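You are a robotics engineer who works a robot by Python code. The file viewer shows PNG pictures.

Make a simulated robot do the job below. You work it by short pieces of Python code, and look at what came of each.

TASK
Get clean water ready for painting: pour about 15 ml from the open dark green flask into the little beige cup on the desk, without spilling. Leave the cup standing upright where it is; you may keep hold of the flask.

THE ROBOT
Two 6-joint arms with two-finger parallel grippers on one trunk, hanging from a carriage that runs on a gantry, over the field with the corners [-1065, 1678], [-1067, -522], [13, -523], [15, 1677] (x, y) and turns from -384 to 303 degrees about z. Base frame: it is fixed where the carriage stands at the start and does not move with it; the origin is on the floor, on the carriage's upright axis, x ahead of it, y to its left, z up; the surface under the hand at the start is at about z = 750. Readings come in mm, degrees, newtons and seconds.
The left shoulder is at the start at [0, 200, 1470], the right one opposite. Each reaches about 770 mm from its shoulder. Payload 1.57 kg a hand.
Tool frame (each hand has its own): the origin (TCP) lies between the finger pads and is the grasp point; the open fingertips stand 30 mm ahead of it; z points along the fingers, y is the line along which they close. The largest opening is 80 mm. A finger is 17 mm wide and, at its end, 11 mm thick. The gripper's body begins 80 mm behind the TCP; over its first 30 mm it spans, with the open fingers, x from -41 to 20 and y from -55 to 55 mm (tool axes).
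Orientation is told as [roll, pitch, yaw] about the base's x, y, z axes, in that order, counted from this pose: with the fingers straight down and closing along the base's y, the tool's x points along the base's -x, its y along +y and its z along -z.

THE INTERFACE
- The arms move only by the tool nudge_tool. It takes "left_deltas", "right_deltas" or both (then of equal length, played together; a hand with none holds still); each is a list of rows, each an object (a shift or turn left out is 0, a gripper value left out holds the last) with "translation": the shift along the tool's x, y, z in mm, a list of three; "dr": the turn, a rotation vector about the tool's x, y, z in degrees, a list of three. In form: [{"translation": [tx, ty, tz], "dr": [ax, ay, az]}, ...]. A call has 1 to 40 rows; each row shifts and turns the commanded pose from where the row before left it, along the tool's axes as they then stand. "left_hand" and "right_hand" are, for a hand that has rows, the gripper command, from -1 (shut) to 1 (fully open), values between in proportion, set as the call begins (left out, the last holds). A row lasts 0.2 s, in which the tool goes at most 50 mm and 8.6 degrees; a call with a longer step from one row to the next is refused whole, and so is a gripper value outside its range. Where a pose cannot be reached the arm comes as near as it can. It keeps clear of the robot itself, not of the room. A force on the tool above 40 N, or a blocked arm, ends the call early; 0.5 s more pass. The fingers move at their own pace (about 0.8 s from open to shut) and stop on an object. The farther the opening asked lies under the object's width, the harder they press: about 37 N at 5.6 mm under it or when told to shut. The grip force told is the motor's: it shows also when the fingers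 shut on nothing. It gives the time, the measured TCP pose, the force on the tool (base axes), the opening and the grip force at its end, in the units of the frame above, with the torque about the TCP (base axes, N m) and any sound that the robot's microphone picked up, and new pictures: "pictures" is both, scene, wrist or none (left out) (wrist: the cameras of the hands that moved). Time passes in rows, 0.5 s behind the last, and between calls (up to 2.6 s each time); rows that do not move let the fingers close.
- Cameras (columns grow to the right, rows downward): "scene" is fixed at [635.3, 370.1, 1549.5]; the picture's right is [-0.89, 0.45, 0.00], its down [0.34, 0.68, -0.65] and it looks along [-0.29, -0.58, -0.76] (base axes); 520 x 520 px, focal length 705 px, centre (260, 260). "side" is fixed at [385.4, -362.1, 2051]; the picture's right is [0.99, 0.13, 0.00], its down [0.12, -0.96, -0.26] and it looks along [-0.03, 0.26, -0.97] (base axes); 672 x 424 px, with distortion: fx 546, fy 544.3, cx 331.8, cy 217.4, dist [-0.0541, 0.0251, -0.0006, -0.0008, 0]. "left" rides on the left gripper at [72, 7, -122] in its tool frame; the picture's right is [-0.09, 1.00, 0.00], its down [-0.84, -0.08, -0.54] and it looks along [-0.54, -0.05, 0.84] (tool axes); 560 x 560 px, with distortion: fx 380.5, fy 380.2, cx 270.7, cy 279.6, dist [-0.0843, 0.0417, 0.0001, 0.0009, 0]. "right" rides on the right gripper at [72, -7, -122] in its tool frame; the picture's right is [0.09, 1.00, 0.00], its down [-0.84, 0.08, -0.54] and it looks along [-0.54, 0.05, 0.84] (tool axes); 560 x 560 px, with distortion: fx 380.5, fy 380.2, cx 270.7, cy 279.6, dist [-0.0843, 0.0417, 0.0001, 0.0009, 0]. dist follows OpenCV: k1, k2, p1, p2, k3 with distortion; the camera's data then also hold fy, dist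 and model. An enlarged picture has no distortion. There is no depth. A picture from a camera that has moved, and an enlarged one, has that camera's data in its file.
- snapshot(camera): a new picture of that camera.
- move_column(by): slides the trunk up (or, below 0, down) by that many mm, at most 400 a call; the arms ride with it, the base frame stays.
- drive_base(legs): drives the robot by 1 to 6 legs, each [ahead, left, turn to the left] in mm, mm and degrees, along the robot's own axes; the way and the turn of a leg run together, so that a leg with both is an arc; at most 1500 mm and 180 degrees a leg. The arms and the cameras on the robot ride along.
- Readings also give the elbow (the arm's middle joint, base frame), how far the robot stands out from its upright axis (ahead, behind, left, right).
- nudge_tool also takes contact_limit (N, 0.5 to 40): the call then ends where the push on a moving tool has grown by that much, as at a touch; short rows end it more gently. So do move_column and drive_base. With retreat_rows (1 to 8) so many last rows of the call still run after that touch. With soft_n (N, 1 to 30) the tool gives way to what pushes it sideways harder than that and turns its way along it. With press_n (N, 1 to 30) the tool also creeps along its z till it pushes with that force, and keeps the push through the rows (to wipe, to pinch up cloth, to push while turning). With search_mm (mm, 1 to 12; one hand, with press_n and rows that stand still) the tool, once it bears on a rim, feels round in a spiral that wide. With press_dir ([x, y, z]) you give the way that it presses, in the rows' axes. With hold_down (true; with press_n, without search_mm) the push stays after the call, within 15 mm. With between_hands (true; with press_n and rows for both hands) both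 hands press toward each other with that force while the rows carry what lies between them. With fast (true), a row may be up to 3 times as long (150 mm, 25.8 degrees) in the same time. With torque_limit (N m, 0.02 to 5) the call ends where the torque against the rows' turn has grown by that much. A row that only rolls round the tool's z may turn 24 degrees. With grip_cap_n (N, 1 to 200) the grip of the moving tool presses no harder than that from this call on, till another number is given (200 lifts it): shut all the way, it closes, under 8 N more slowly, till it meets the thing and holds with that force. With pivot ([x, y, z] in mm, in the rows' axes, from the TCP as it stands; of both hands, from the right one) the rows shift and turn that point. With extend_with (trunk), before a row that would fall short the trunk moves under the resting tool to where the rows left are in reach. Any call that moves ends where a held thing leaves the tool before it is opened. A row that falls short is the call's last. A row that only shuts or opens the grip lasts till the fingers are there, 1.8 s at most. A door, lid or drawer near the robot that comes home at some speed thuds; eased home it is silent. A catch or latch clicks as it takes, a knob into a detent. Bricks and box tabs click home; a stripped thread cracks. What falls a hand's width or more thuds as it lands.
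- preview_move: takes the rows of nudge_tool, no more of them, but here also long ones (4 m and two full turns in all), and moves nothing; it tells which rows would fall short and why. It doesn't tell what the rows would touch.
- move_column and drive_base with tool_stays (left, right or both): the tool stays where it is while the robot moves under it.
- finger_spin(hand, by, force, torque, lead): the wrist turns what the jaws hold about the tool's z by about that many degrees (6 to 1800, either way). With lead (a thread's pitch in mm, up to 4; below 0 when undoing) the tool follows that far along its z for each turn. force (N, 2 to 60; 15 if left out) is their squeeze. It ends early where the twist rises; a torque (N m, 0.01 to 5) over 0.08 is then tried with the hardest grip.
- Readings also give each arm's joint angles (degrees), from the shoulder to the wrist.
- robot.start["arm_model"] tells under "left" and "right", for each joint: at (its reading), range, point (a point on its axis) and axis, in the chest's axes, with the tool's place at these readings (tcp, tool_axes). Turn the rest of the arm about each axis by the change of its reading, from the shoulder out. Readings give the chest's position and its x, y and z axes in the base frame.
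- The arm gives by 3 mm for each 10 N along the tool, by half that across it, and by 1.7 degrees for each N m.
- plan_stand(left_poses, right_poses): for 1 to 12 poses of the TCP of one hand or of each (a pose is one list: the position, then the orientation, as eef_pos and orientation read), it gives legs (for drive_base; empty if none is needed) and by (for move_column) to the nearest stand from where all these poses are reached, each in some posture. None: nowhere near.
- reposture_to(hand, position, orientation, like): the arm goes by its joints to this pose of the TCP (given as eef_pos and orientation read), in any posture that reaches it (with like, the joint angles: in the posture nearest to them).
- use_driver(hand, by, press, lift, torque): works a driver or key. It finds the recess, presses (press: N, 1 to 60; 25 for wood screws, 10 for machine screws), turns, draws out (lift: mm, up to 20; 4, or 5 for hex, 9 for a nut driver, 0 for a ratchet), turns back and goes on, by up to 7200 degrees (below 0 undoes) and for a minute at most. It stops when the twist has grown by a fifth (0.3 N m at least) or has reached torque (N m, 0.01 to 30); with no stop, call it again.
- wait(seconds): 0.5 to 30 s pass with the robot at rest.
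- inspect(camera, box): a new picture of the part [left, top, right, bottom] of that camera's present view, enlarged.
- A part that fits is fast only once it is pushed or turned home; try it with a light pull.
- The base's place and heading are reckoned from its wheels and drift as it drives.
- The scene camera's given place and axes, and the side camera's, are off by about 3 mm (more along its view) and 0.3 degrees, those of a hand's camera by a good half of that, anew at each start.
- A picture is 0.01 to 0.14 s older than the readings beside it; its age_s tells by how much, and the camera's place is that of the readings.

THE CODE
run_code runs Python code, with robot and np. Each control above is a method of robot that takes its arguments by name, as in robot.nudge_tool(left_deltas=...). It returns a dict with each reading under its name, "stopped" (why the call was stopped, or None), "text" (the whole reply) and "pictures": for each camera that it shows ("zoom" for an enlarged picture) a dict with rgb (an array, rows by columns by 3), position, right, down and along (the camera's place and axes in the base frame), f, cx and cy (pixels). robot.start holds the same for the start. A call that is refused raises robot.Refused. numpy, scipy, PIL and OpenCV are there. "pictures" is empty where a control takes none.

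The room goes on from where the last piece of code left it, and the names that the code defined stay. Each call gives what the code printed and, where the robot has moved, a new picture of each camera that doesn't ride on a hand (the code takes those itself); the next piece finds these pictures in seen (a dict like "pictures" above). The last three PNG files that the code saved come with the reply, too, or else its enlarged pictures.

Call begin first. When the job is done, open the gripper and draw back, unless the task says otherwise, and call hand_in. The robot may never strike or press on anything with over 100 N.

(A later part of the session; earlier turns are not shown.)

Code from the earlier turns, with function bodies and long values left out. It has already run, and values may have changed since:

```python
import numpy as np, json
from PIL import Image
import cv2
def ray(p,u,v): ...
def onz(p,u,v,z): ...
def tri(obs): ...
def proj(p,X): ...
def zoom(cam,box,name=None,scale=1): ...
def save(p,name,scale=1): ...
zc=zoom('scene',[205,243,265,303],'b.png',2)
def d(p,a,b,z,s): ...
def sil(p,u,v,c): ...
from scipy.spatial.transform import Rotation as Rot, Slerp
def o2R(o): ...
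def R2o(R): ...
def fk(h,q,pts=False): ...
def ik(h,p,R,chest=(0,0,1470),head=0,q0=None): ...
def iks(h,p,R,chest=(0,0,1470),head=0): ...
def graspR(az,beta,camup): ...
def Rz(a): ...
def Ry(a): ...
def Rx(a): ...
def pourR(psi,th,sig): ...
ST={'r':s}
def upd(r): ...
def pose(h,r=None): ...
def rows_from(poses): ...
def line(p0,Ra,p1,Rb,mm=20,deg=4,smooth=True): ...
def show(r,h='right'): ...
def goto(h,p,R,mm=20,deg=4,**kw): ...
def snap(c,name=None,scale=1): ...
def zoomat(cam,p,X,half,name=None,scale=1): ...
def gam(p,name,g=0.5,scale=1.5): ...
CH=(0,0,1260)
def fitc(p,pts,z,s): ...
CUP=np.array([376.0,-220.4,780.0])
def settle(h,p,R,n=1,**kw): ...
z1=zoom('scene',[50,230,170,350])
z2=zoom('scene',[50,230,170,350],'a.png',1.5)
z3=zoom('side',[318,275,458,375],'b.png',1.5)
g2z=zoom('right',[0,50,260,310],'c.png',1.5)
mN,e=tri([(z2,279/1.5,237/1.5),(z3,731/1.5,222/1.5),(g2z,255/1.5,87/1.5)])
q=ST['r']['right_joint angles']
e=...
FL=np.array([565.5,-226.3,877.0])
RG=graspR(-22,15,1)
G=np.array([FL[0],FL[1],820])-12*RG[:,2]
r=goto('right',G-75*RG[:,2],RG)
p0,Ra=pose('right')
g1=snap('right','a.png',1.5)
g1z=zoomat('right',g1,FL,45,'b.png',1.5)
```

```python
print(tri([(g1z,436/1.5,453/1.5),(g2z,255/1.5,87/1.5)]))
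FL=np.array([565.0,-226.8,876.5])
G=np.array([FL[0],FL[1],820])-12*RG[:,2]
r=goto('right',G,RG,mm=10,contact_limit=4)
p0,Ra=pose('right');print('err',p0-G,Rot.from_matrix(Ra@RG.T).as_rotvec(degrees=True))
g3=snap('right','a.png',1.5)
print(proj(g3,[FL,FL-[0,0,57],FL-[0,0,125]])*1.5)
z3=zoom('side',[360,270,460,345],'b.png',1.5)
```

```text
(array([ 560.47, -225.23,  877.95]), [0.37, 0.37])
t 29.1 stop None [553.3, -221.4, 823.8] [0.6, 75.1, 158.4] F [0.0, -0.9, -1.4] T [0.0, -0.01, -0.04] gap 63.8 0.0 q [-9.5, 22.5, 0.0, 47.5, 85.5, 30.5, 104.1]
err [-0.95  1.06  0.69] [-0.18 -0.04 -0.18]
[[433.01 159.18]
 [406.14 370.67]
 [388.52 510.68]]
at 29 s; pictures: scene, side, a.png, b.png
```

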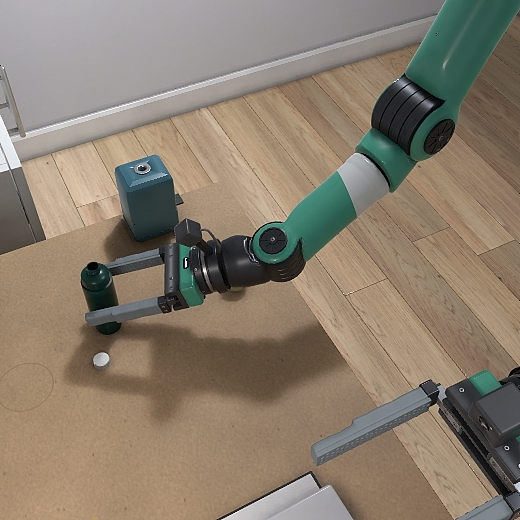

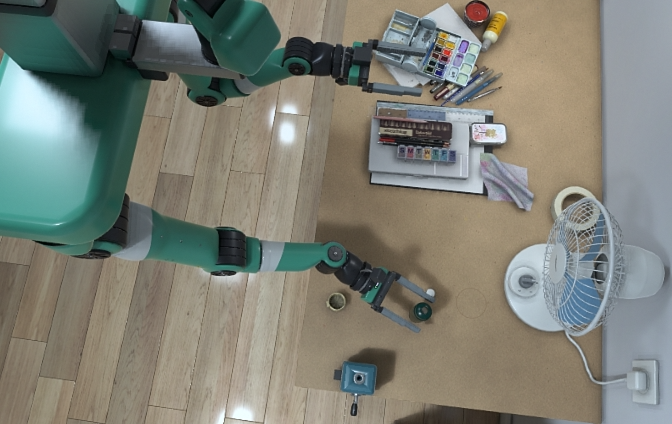

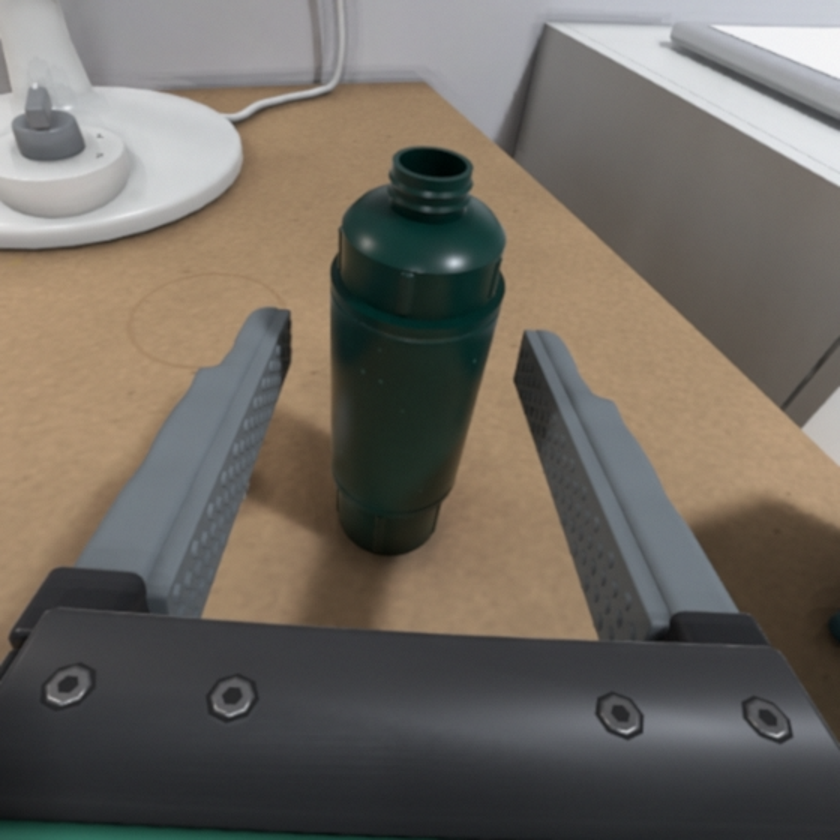

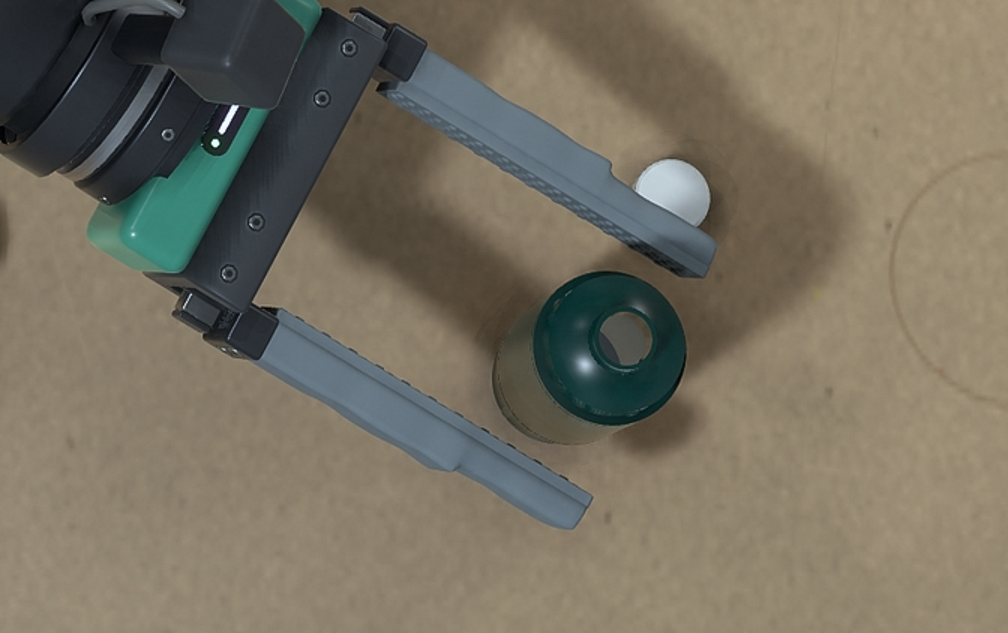

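```python
r=upd(robot.nudge_tool(right_deltas=[{}]*3,right_hand=0.2));show(r)
r=upd(robot.nudge_tool(right_deltas=[{}]*10,right_hand=-1,grip_cap_n=20));show(r);print(r.get('right_mean force'))
GP,GR=pose('right')
g4=snap('right','a.png',1.5)
g4z=zoomat('right',g4,FL,45,'b.png',1.5)
```

```text
t 30.1 stop None [553.3, -221.4, 823.8] [0.6, 75.1, 158.4] F [0.0, 0.3, 0.1] T [0.0, -0.01, 0.02] gap 48.0 0.1 q [-9.5, 22.5, 0.0, 47.5, 85.5, 30.5, 104.1]
t 32.6 stop None [553.3, -221.4, 823.8] [0.5, 75.1, 158.3] F [-0.4, 0.1, 0.1] T [0.01, -0.02, -0.04] gap 39.5 17.4 q [-9.5, 22.5, 0.0, 47.5, 85.5, 30.5, 104.1]
[-0.03, -0.23, 0.24]
at 33 s; pictures: scene, side, a.png, b.png
```

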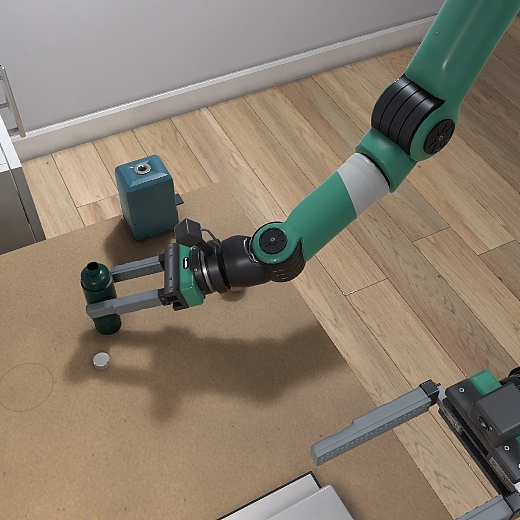

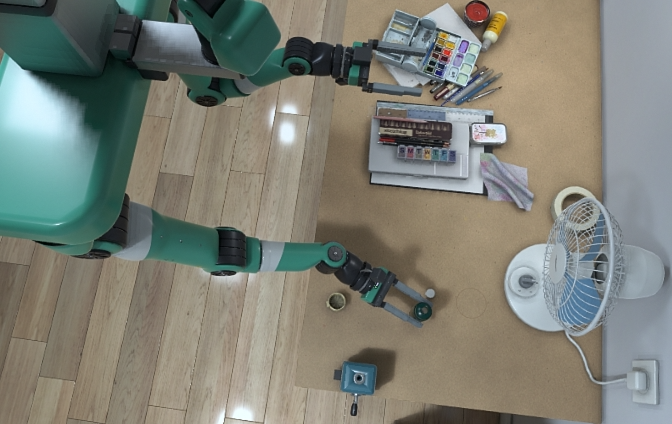

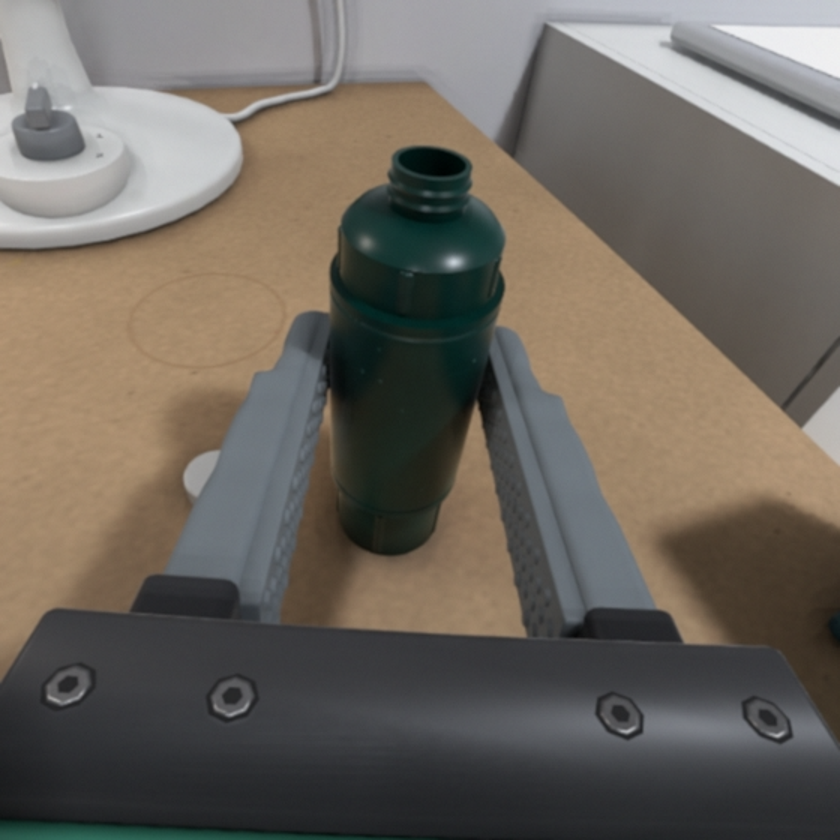

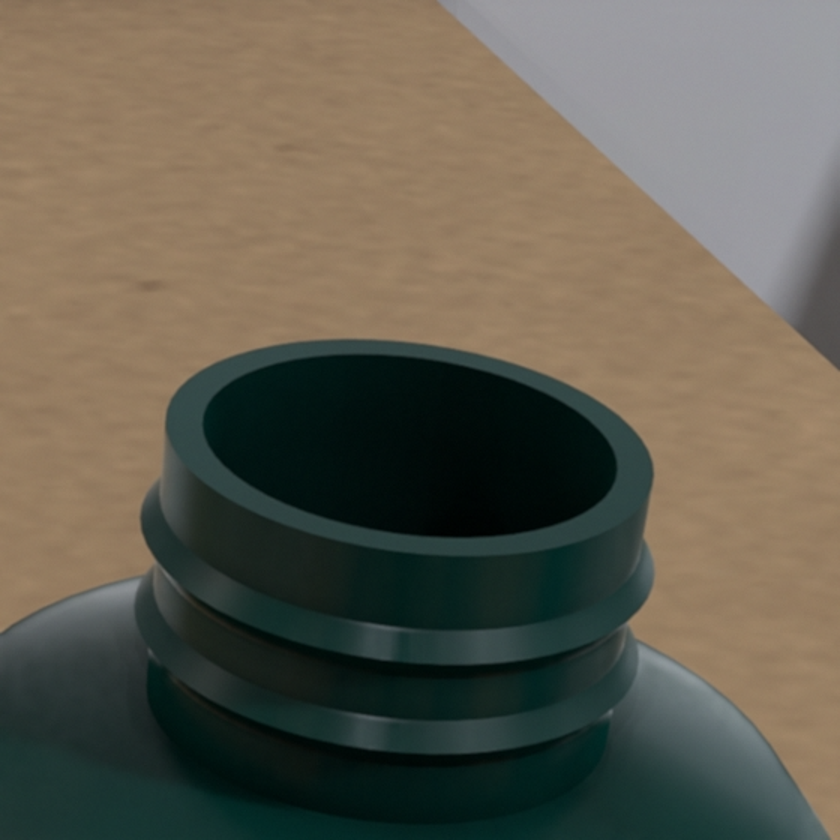

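```python
for z in (876,876.5,877): 
    X=onz(g4z,410/1.5,445/1.5,z);print(X,d(g4z,(166,420),(653,472),z,1.5))
MW=onz(g4z,410/1.5,445/1.5,876.5)
MT=GR.T@(MW-GP);FT=GR.T@np.array([0,0,1.]);print(MT,FT)
BOXM=None
r=goto('right',GP+[0,0,60],GR,mm=8)
r=upd(robot.wait(seconds=30));print(r['right_mean force']);W0=r['right_mean force']
g5=snap('right','a.png',1.5)
print('flask px diff',np.abs(g5['rgb'][110:330,240:320].astype(int)-g4['rgb'][110:330,240:320]).mean())
```

```text
[ 564.78 -226.55  876.  ] 16.022082934852452
[ 563.7  -226.04  876.5 ] 15.85199712875001
[ 562.63 -225.53  877.  ] 15.681911322647514
[53.86  0.49 -2.55] [ 0.97  0.   -0.26]
t 35.4 stop None [553.4, -222.4, 884.9] [0.6, 75.1, 158.4] F [-1.0, 0.4, -1.2] T [0.04, 0.03, 0.0] gap 39.5 17.4 q [-9.4, 17.4, 0.0, 71.3, 115.3, 33.9, 69.2]
[0.02, -0.03, -0.84]
flask px diff 2.262935606060606
at 65 s; pictures: scene, side, a.png
```

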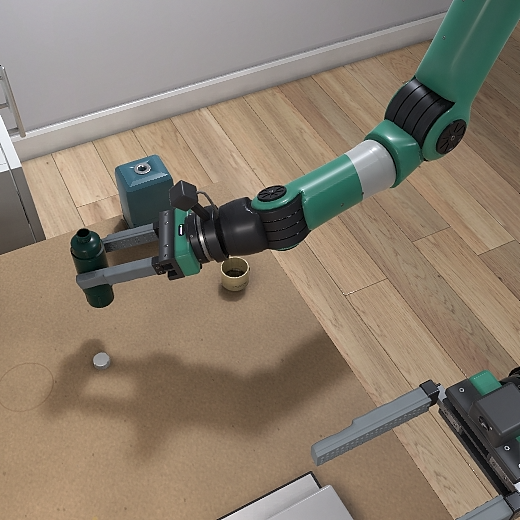

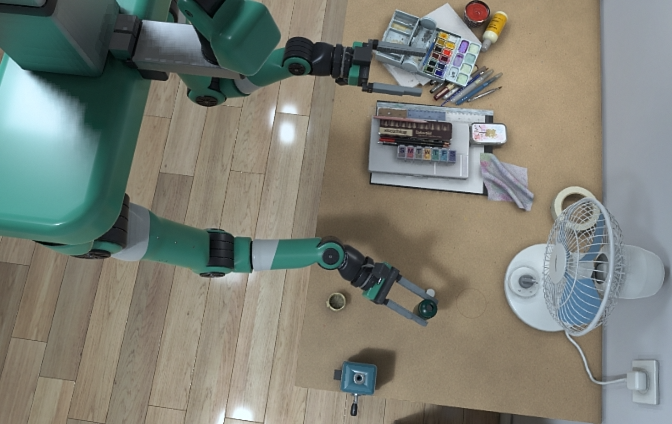

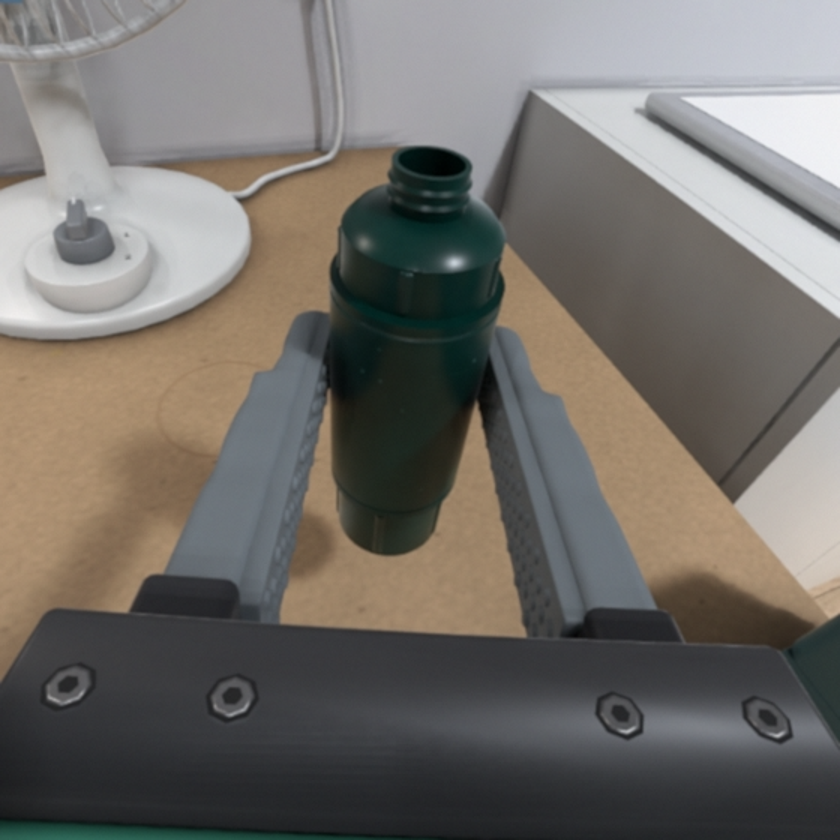

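```python
Ws=[W0]
for i in range(3):
    r=upd(robot.wait(seconds=30));Ws.append(r['right_mean force'])
print(Ws,np.mean(Ws,0))
MW=onz(g4z,410/1.5,445/1.5,876.3);MT=GR.T@(MW-GP)
REL=Rz(22)@GR
def FR(psi,th): return Rz(psi)@Ry(th)
def toolpose(lip,psi,th,sig):
    F=FR(psi,th);R=F@Rz(-90+sig)@REL
    m=np.array(lip)-6.75*F[:,0]
    return m-R@MT,R
def flask_state(r=None):
    p,R=pose('right',r);f=R@FT;m=p+R@MT
    dn=np.array([0,0,-1.]);dn=dn-f*(f@dn);dn/=np.linalg.norm(dn)
    return m+6.75*dn,np.degrees(np.arccos(f[2])),np.degrees(np.arctan2(f[1],f[0]))
prof=[(0,7.9),(4,8.8),(9,8.5),(11,13),(13,16),(16,17.7),(20,18.5),(27,18.5),(27.5,20),(40,20),(60,20),(80,20),(100,20),(101,18.3),(125,18.3)]
ang=np.radians(np.arange(0,360,15))
e1=np.array([0,1.,0]);e1-=FT*(FT@e1);e1/=np.linalg.norm(e1);e2=np.cross(FT,e1)
PF=np.array([MT-FT*s_+rr*(np.cos(a_)*e1+np.sin(a_)*e2) for s_,rr in prof for a_ in ang])
PG=np.array([[x,sg*y,z] for x in(-9,9) for sg in(-1,1) for y,z in [(20,30),(31,30),(31,0),(35,0),(36,-30),(38,-60),(42,-80)]]+[[x,y,z] for x in(-41,-10,20) for y in(-55,0,55) for z in(-80,-110)]+[[45*np.cos(a_),45*np.sin(a_),z] for a_ in ang for z in(-130,-180,-230)]+[[x,y-7,z] for x in(55,92) for y in(-20,20) for z in(-105,-145)])
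def clear(p,R):
    out=[]
    for P in (PF,PG):
        X=p+P@R.T
        rr=np.linalg.norm(X[:,:2]-CUP[:2],axis=1)
        dc=np.hypot(np.maximum(rr-20.2,0),np.maximum(X[:,2]-780.5,0)).min()
        lo,hi=np.array([385,-425,750]),np.array([488,-345,870])
        ds=np.linalg.norm(np.maximum(np.maximum(lo-X,X-hi),0),axis=1).min()
        out+= [X[:,2].min()-751.5,dc,ds]
    return np.array(out)
for psi,sig in [(45,30),(40,40),(35,45)]:
    print(psi,sig);q=ST['r']['right_joint angles']
    dirv=np.array([np.cos(np.radians(psi)),np.sin(np.radians(psi)),0])
    for th,z in [(0,935),(20,915),(40,880),(55,850),(70,822),(78,806),(83,801),(90,799)]:
        lip=np.r_[(CUP-4*dirv)[:2],z];p,R=toolpose(lip,psi,th,sig)
        q,e=ik('right',p,R,CH,0,q);print(th,p,q,round(e,1),clear(p,R))
```

```text
[[0.02, -0.03, -0.84], [0.0, -0.04, -0.83], [0.02, -0.08, -0.88], [0.03, 0.03, -0.83]] [ 0.02 -0.03 -0.84]
45 30
0 [ 357.05 -224.51  882.5 ] [-12.32 -22.52   0.   114.06 122.08  31.83  61.09] 0.0 [ 58.5   29.5   98.34 111.83  85.54  83.69]
20 [ 344.88 -236.68  869.87] [-14.1  -21.3    0.   118.3  132.77  46.58  33.78] 0.0 [42.09 20.44 80.51 89.16 60.16 72.76]
40 [ 335.23 -246.34  847.69] [-17.81 -17.51   0.   115.66 131.61  60.93  18.66] 0.0 [25.32 38.87 74.92 57.77 29.6  67.76]
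55 [ 330.35 -251.21  829.97] [-20.97 -13.35   0.   109.98 128.26  70.4   10.18] 0.0 [17.34 35.07 74.91 36.14 17.56 66.16]
70 [ 327.89 -253.67  815.61] [-23.9   -8.26   0.   101.84 124.28  78.73   2.62] 0.0 [16.89 20.3  74.47 20.76 21.98 65.93]
78 [ 327.63 -253.93  807.12] [-25.3   -5.15   0.    95.82 121.96  82.32  -0.57] 0.0 [17.21  9.89 74.49 12.94 28.   66.32]
83 [ 327.85 -253.72  806.81] [-26.1   -3.19   0.    92.86 120.62  84.92  -3.35] 0.0 [22.8   6.77 74.51 13.28 31.31 66.67]
90 [ 328.63 -252.93  811.3 ] [-27.13  -0.47   0.    89.44 118.68  88.78  -7.99] 0.0 [34.25  7.55 74.5  17.34 33.42 66.97]
40 40
0 [ 356.16 -224.82  882.5 ] [ -5.37 -24.02   0.   114.99 136.42  22.13  45.37] 0.0 [ 58.5   29.5   98.99 111.83  85.54  85.29]
20 [ 343.05 -235.82  870.47] [ -7.74 -22.55   0.   121.83 147.76  43.14  18.92] 0.0 [42.11 20.54 85.06 89.51 60.51 74.93]
40 [ 332.83 -244.4   848.81] [-12.63 -17.63   0.   120.86 144.27  62.43   6.96] 0.0 [25.37 38.97 81.33 58.42 30.74 70.39]
55 [ 327.8  -248.62  831.39] [-16.56 -12.39   0.   115.67 139.66  74.58  -0.06] 0.0 [17.4  35.17 81.33 36.96 18.12 68.8 ]
70 [ 325.45 -250.59  817.24] [-20.02  -6.19   0.   107.27 134.66  84.69  -6.53] 0.0 [16.96 20.39 81.8  21.7  22.39 68.32]
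78 [ 325.34 -250.68  808.82] [-21.6   -2.57   0.   100.88 131.96  88.78  -9.25] 0.0 [17.29  9.97 81.78 13.92 28.34 68.41]
83 [ 325.69 -250.39  808.54] [-22.49  -0.18   0.    97.44 130.3   91.72 -11.61] 0.0 [22.88  6.87 81.77 13.62 31.63 68.59]
90 [ 326.7  -249.54  813.04] [-23.61   3.23   0.    93.07 127.88  96.01 -15.52] 0.0 [34.33  7.62 81.83 17.68 35.39 69.03]
35 45
0 [ 355.59 -224.08  882.5 ] [ -5.69 -24.11   0.   115.05 135.79  22.33  46.05] 0.0 [ 58.5   29.5   99.82 111.83  85.54  86.05]
20 [ 341.61 -233.86  870.74] [ -7.89 -22.36   0.   122.93 149.68  45.33  18.18] 0.0 [42.09 20.44 89.14 89.81 60.81 77.38]
40 [ 330.79 -241.44  849.31] [-12.33 -16.59   0.   122.38 147.3   66.56   5.96] 0.0 [25.32 38.87 87.3  58.99 31.78 73.57]
55 [ 325.54 -245.12  832.03] [-15.8  -10.62   0.   117.05 143.25  79.65  -1.18] 0.0 [17.34 35.07 87.51 37.69 19.08 72.49]
70 [ 323.17 -246.78  817.98] [-18.78  -3.73   0.   108.11 138.62  90.19  -7.63] 0.0 [16.89 20.3  87.24 22.53 23.09 72.18]
78 [ 323.15 -246.8   809.59] [-20.12   0.21   0.   101.28 136.13  94.3  -10.29] 0.0 [17.21  9.89 87.23 14.79 28.9  72.18]
83 [ 323.57 -246.5   809.32] [-20.87   2.83   0.    97.47 134.53  97.24 -12.51] 0.0 [22.8   6.77 87.23 14.2  32.11 72.23]
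90 [ 324.73 -245.69  813.83] [-21.81   6.62   0.    92.41 132.15 101.51 -16.14] 0.0 [34.25  7.55 87.23 18.27 35.36 72.39]
at 155 s; pictures: scene, side
```

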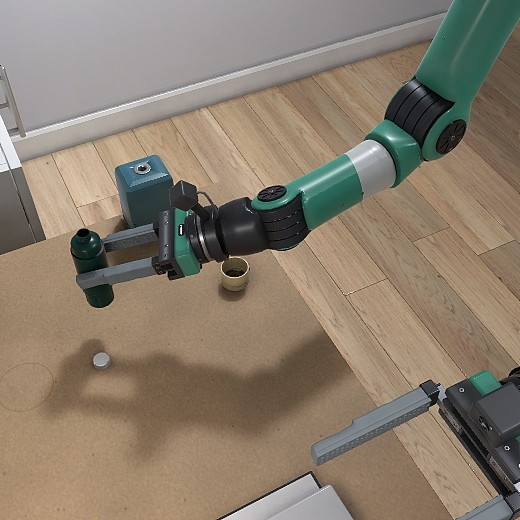

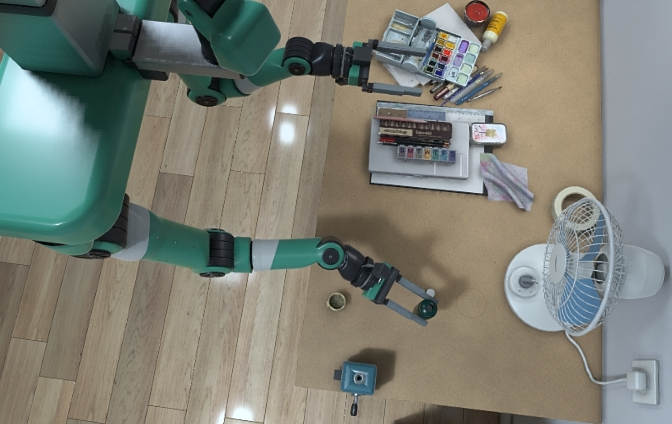

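```python
PSI,SIG=40,40
dirv=np.array([np.cos(np.radians(PSI)),np.sin(np.radians(PSI)),0])
LIPXY=(CUP-4*dirv)[:2]
p,R=toolpose(np.r_[LIPXY,940],PSI,0,SIG)
r=goto('right',p,R,mm=10)
zc2=zoom('scene',[205,243,265,303],'a.png',1.5)
print('cup diff',np.abs(zc2['rgb'].astype(int)-zc['rgb']).mean())
g6=snap('right','b.png',1.5)
```

```text
t 161.7 stop None [356.6, -227.4, 887.1] [0.8, 74.8, 170.4] F [0.1, 1.0, -0.8] T [0.02, -0.05, 0.01] gap 39.5 17.0 q [-4.8, -24.0, 0.0, 116.4, 139.8, 23.1, 41.7]
cup diff 26.767512327416174
at 162 s; pictures: scene, side, a.png, b.png
```

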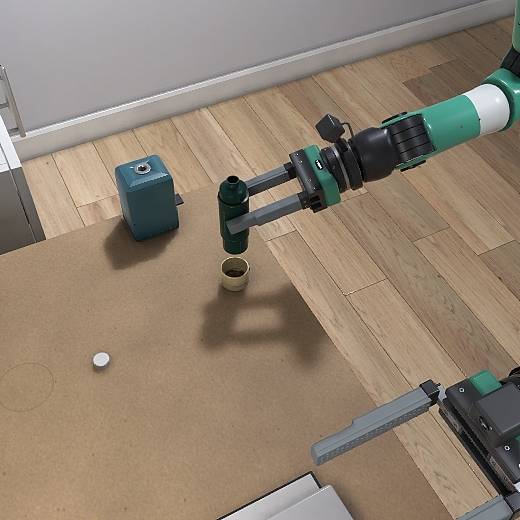

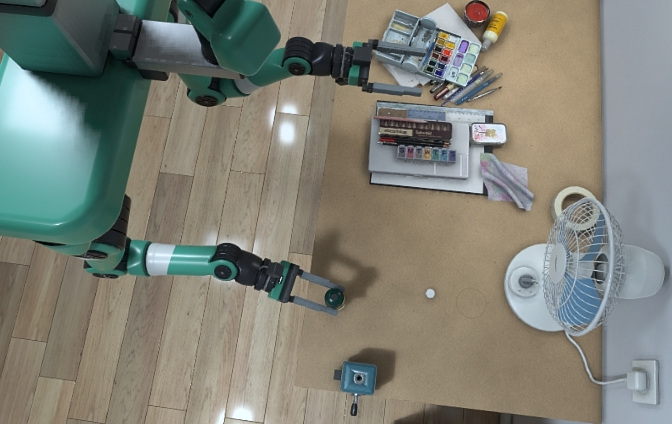

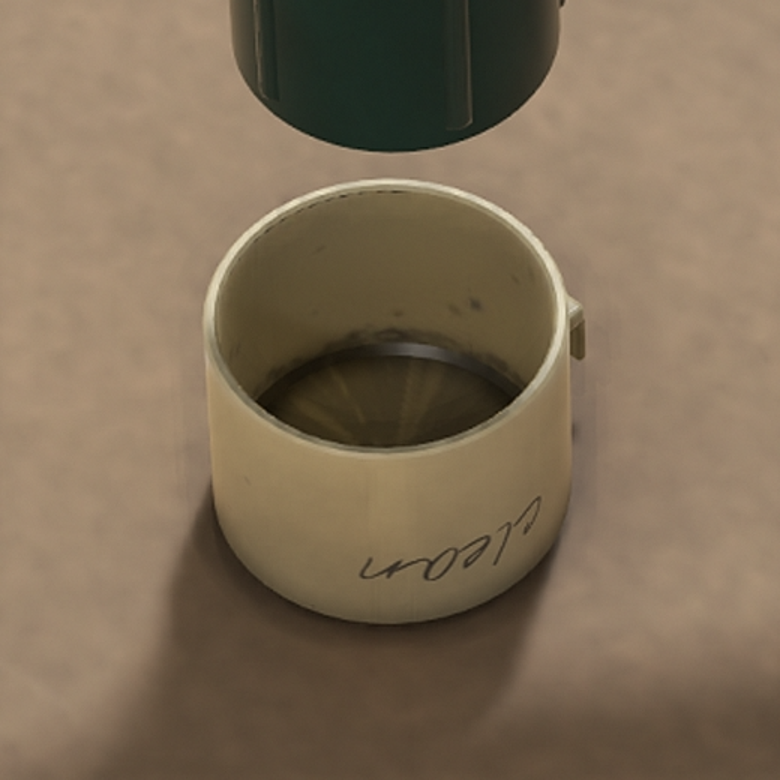

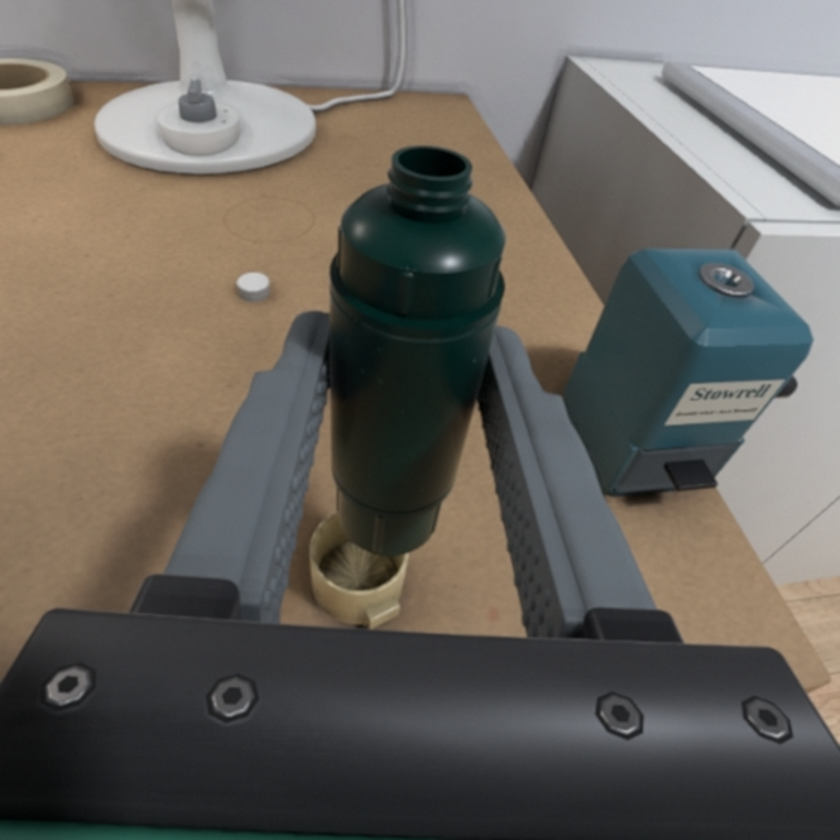

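```python
from scipy.interpolate import PchipInterpolator
zprof=PchipInterpolator([0,20,40,55,70,78,83,90,100],[940,920,884,853,824,808,803,801,801])
def tilt_path(th0,th1,n,smooth=True,off=np.zeros(3)):
    ts=np.linspace(0,1,n+1)
    if smooth: ts=3*ts**2-2*ts**3
    return [toolpose(np.r_[LIPXY,zprof(th0+(th1-th0)*t)]+off,PSI,th0+(th1-th0)*t,SIG) for t in ts]
def run_path(P,**kw):
    # blend the present error out along the path
    p0,Ra=pose('right');dp=p0-P[0][0];dr=Rot.from_matrix(Ra@P[0][1].T).as_rotvec();n=len(P)-1
    Q=[(p+dp*(1-i/n),Rot.from_rotvec(dr*(1-i/n)).as_matrix()@R) for i,(p,R) in enumerate(P)]
    r=upd(robot.nudge_tool(right_deltas=rows_from(Q),**kw));show(r);print('lip,tilt,az',flask_state());return r
P=tilt_path(0,65,40)
print(robot.preview_move(right_deltas=rows_from(P))['text'])
r=run_path(P)
def circ(c,rad,z,n=36):
    a_=np.linspace(0,2*np.pi,n,endpoint=False);return np.c_[c[0]+rad*np.cos(a_),c[1]+rad*np.sin(a_),np.full(n,z)]
def overlay(p,name,sets,scale=1.5):
    im=cv2.resize(p['rgb'],None,fx=scale,fy=scale,interpolation=cv2.INTER_CUBIC).copy()
    for X,col in sets:
        for u,v in proj(p,X)*scale: cv2.circle(im,(int(round(u)),int(round(v))),1,col,-1)
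    Image.fromarray(im).save(name)
g7=snap('right');lip=flask_state()[0]
overlay(g7,'a.png',[(circ(CUP,18.7,780),(255,0,0)),(np.array([lip-[0,0,k] for k in range(0,int(lip[2]-778),3)]),(0,255,255))])
z=zoom('scene',[185,195,295,305],'b.png',1.5)
z=zoom('side',[285,270,385,345],'c.png',1.5)
```

```text
every row is in reach
t 170.0 stop None [326.5, -248.9, 823.4] [45.8, 15.1, -151.6] F [0.2, -0.2, 0.1] T [0.05, 0.01, 0.02] gap 39.5 16.6 q [-18.9, -8.3, 0.0, 111.1, 136.8, 81.9, -5.0]
lip,tilt,az (array([ 373.45, -221.6 ,  833.03]), np.float64(64.7628204902042), np.float64(40.05721307819108))
at 170 s; pictures: scene, side, a.png, b.png, c.png
```

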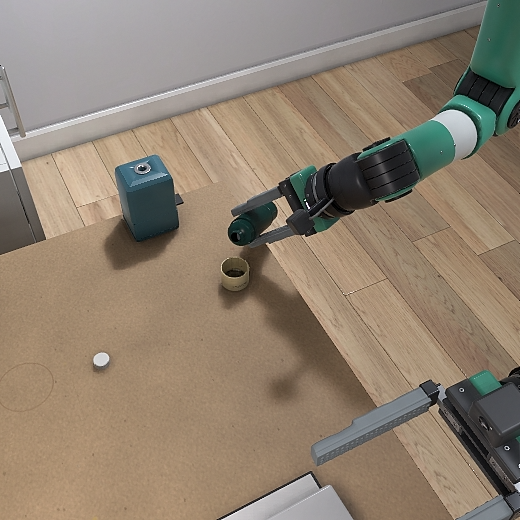

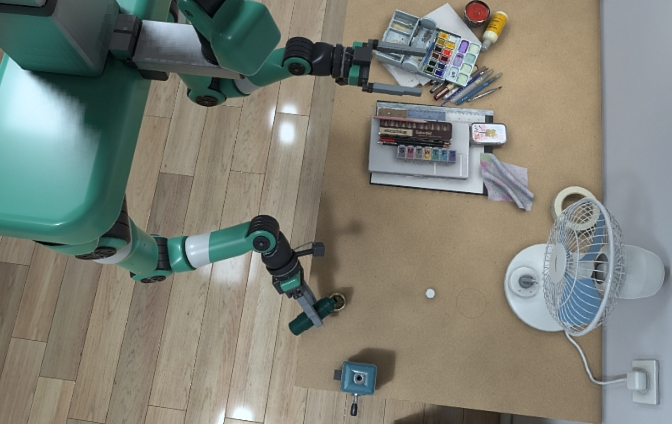

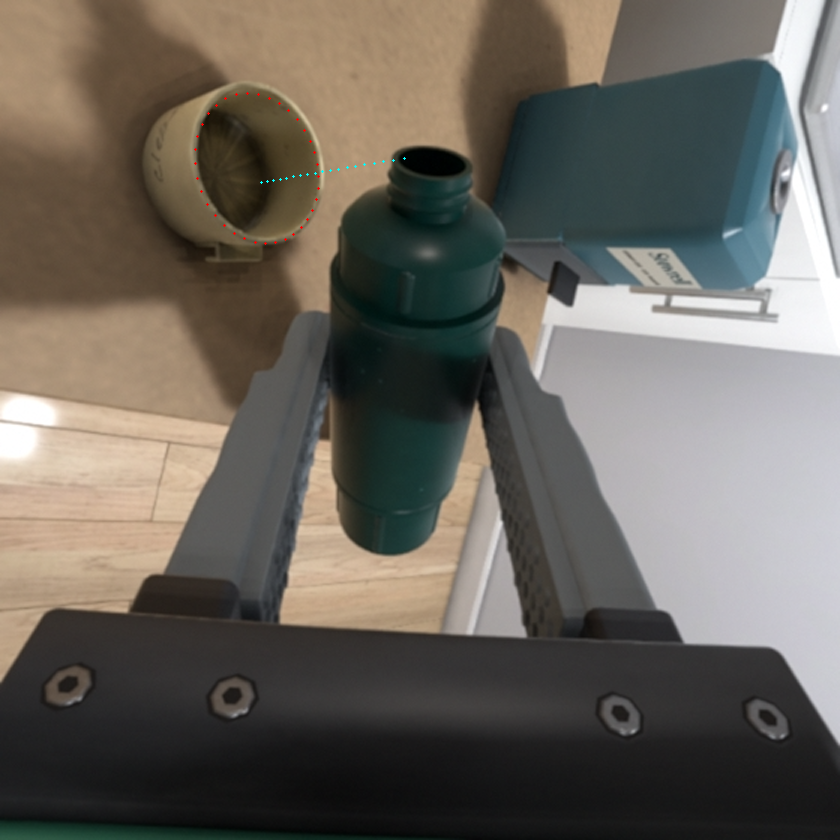

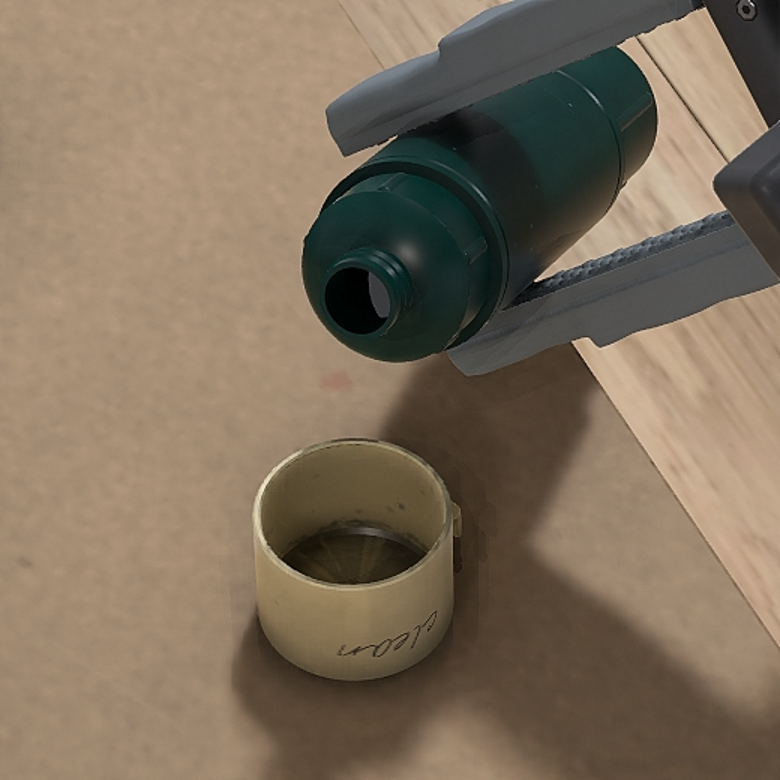

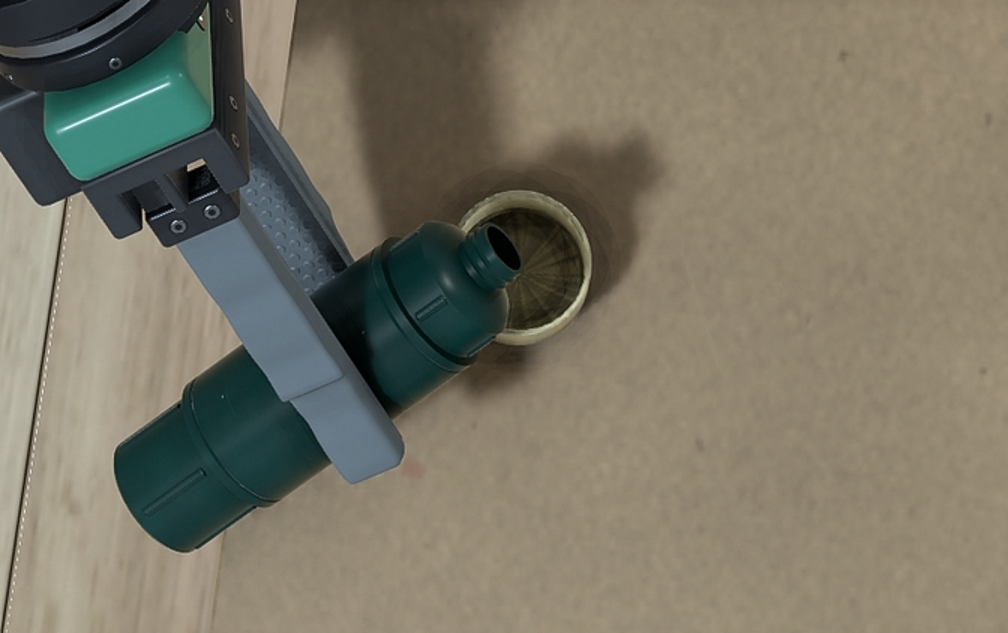

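```python
r=run_path(tilt_path(65,77,20))
def views(side=False):
    w=snap('right')
    wz=zoom('right',[130,30,330,230],'a.png',1.5)
    sz=zoom('scene',[195,220,280,305],'b.png',1.5)
    if side: zoom('side',[305,280,365,325],'c.png',1.3)
    return wz,sz
wz,sz=views(True)
print(clear(*pose('right')))
```

```text
t 174.1 stop None [324.5, -249.9, 812.4] [48.9, 3.3, -151.4] F [0.5, -0.3, -1.3] T [0.02, -0.01, 0.02] gap 39.5 17.5 q [-21.6, -3.0, 0.0, 102.2, 132.1, 88.5, -9.1]
lip,tilt,az (array([ 372.15, -222.21,  810.64]), np.float64(76.93462811258766), np.float64(39.984572176144155))
[19.72 13.54 82.88 17.37 27.8  69.48]
at 175 s; pictures: scene, side, a.png, b.png, c.png
```

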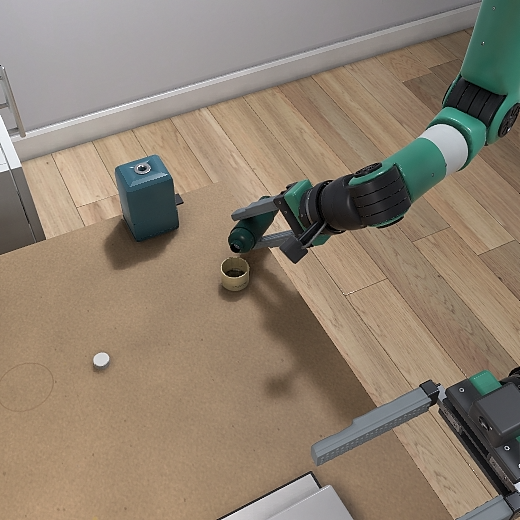

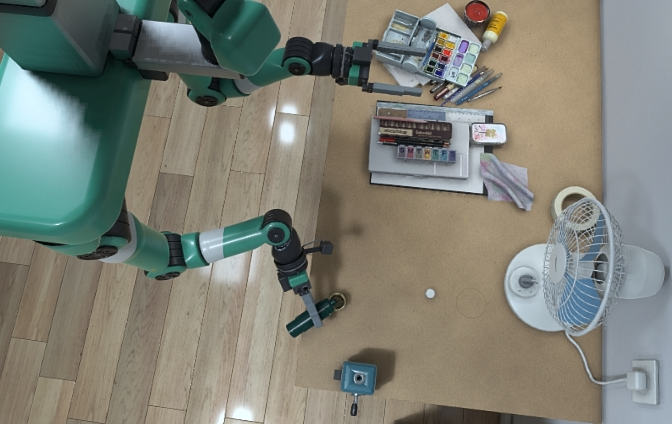

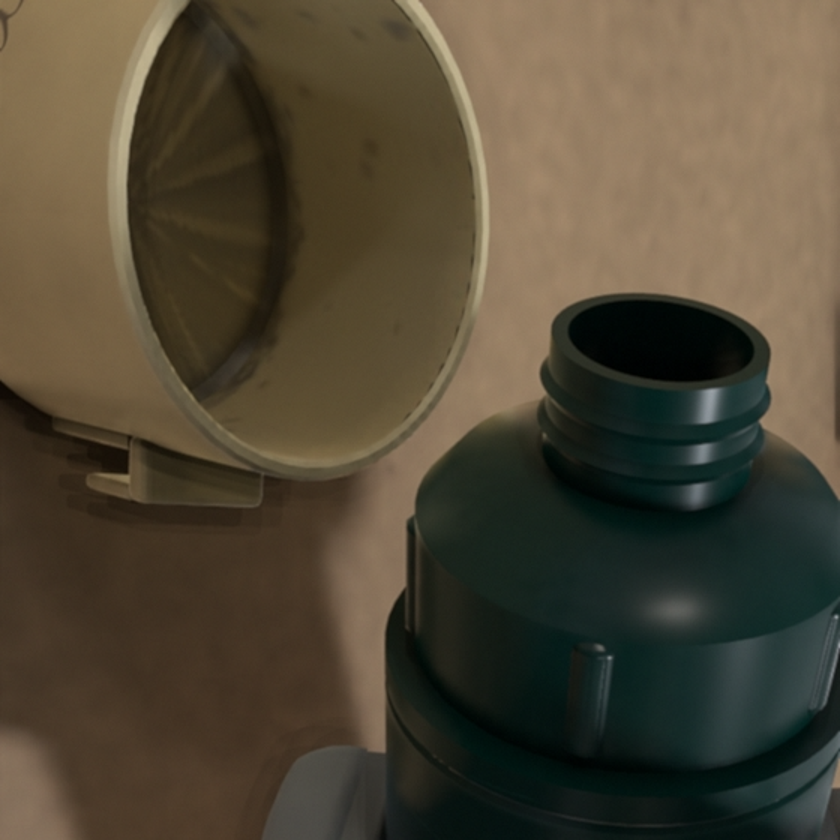

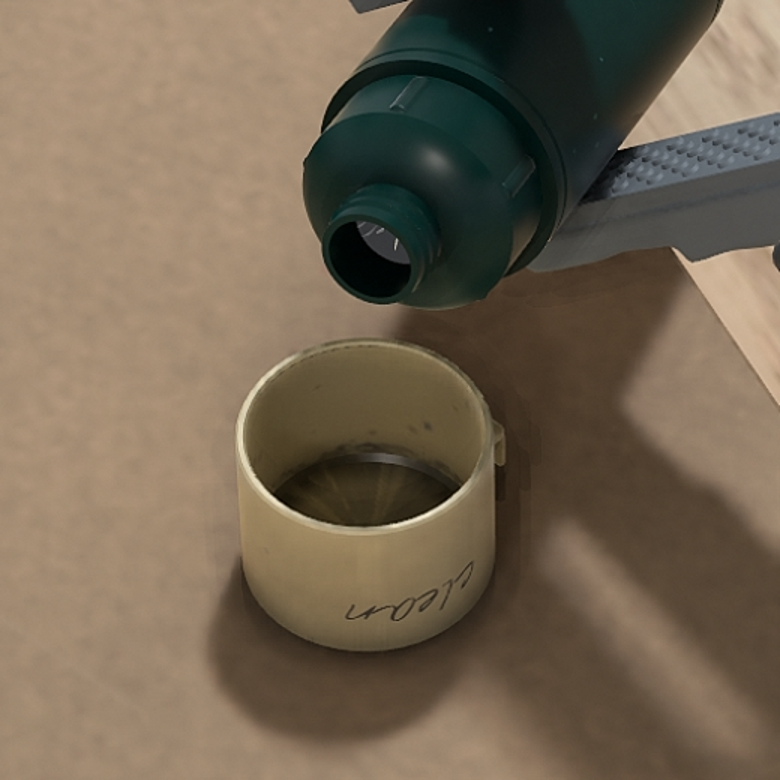

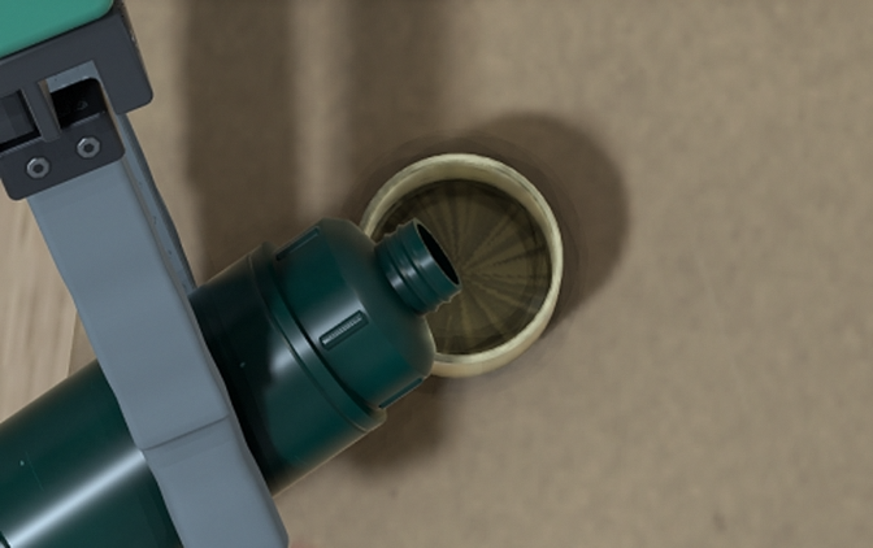

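```python
sg=np.arange(0.25,123,0.5);rg_=np.interp(sg,[0,9,11,13,16,123],[6.75,6.75,11.5,14.6,16.3,16.3])
def hold(th,head=0):
    t=np.radians(th);lvl=-6.75+(sg*np.cos(t)+head)/np.sin(t)
    c=np.clip(-lvl/rg_,-1,1);A=rg_**2*(np.arccos(c)-c*np.sqrt(1-c*c));return A.sum()*.5/1000
print([(t,round(hold(t),1)) for t in range(78,92)])
zprof=PchipInterpolator([0,20,40,55,70,77,81,86,90,100],[940,920,884,853,824,810,803,801,800.5,800.5])
r=run_path(tilt_path(77,81,12))
def views(side=False):
    wz=zoom('right',[110,0,330,220],'a.png',1.5)
    sz=zoom('scene',[195,220,280,305],'b.png',1.5)
    if side: zoom('side',[305,280,365,325],'c.png',1.3)
    return wz,sz
r=upd(robot.wait(seconds=1.5))
wz,sz=views();print(clear(*pose('right')))
```

```text
[(78, np.float64(69.6)), (79, np.float64(66.8)), (80, np.float64(63.4)), (81, np.float64(59.7)), (82, np.float64(55.8)), (83, np.float64(51.7)), (84, np.float64(47.6)), (85, np.float64(43.3)), (86, np.float64(39.1)), (87, np.float64(34.8)), (88, np.float64(30.6)), (89, np.float64(26.5)), (90, np.float64(22.6)), (91, np.float64(18.8))]
t 177.3 stop None [325.5, -249.8, 809.5] [49.4, -0.7, -151.2] F [0.9, -0.9, -0.7] T [0.05, -0.01, 0.0] gap 39.5 16.8 q [-22.2, -1.2, 0.0, 99.0, 130.8, 90.5, -10.8]
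lip,tilt,az (array([ 372.87, -222.14,  803.89]), np.float64(80.95478211962919), np.float64(40.11516945814185))
[21.29  8.64 82.27 14.64 29.97 69.12]
at 179 s; pictures: scene, side, a.png, b.png
```

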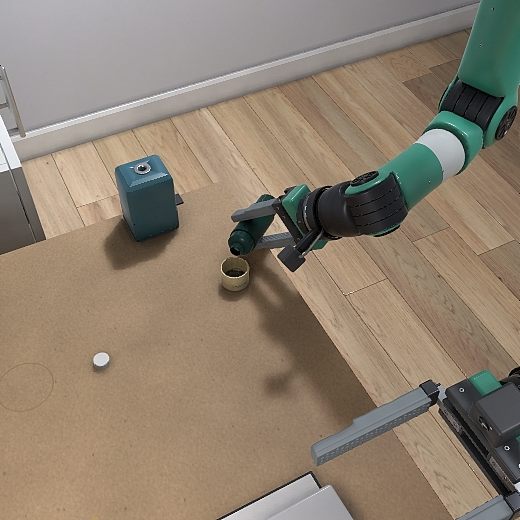

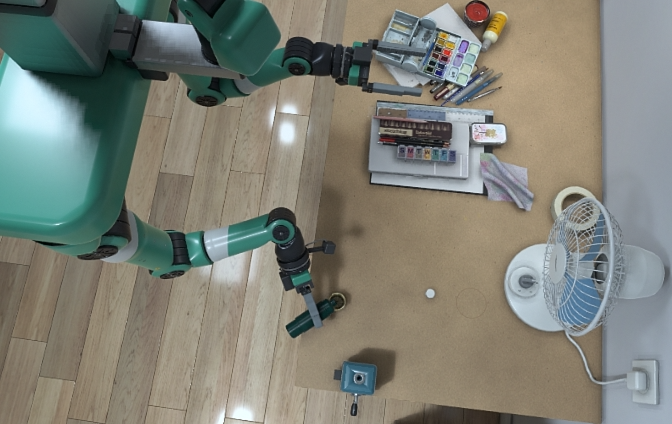

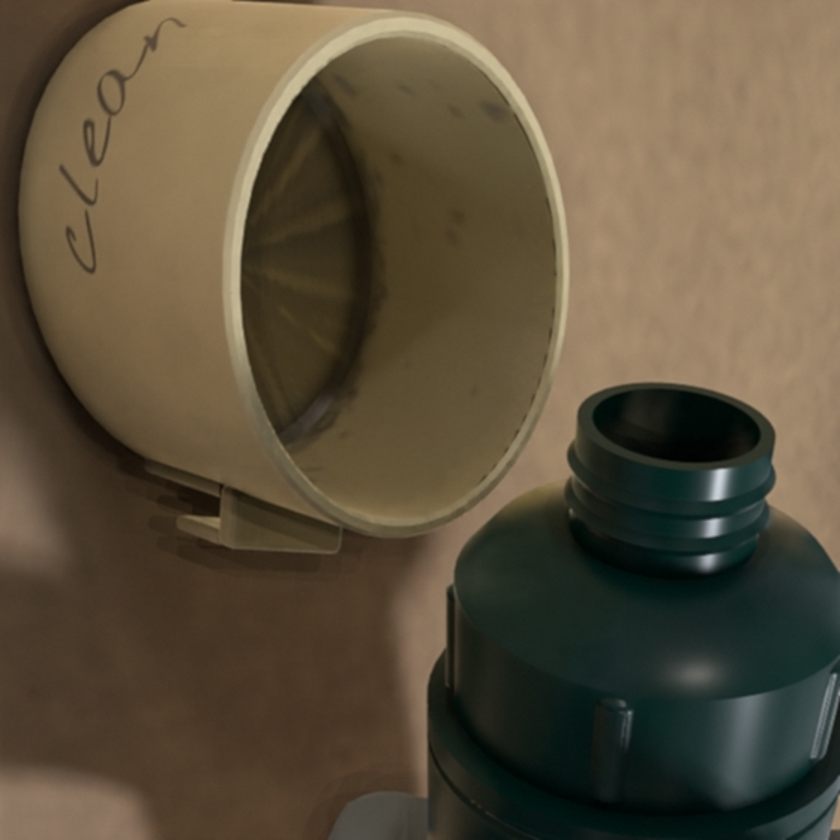

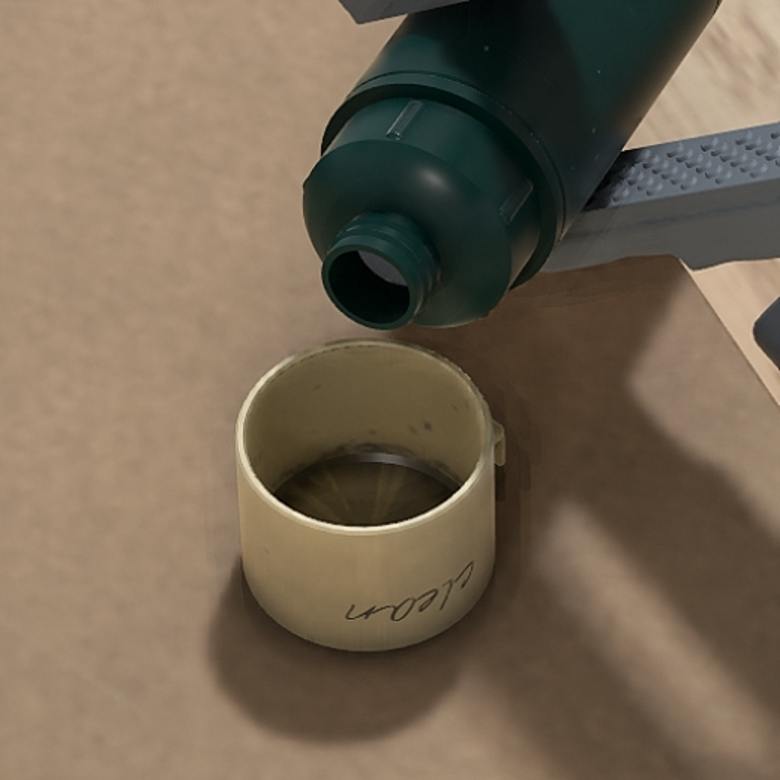

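```python
TH=81.
def step(to,n=5,hold_s=2):
    global TH
    P=tilt_path(TH,to,n)
    r=upd(robot.nudge_tool(right_deltas=rows_from(P)));TH=to
    if hold_s: r=upd(robot.wait(seconds=hold_s))
    print('t',r['t'],r['stopped'],'lip,tilt,az',flask_state(),[k for k in r if 'sound' in k or 'heard' in k])
    return r
r=step(83,8)
wz,sz=views()
```

```text
t 183.3 None lip,tilt,az (array([ 373.8 , -222.1 ,  801.57]), np.float64(82.89629952247384), np.float64(40.32939148630585)) []
at 183 s; pictures: scene, side, a.png, b.png
```

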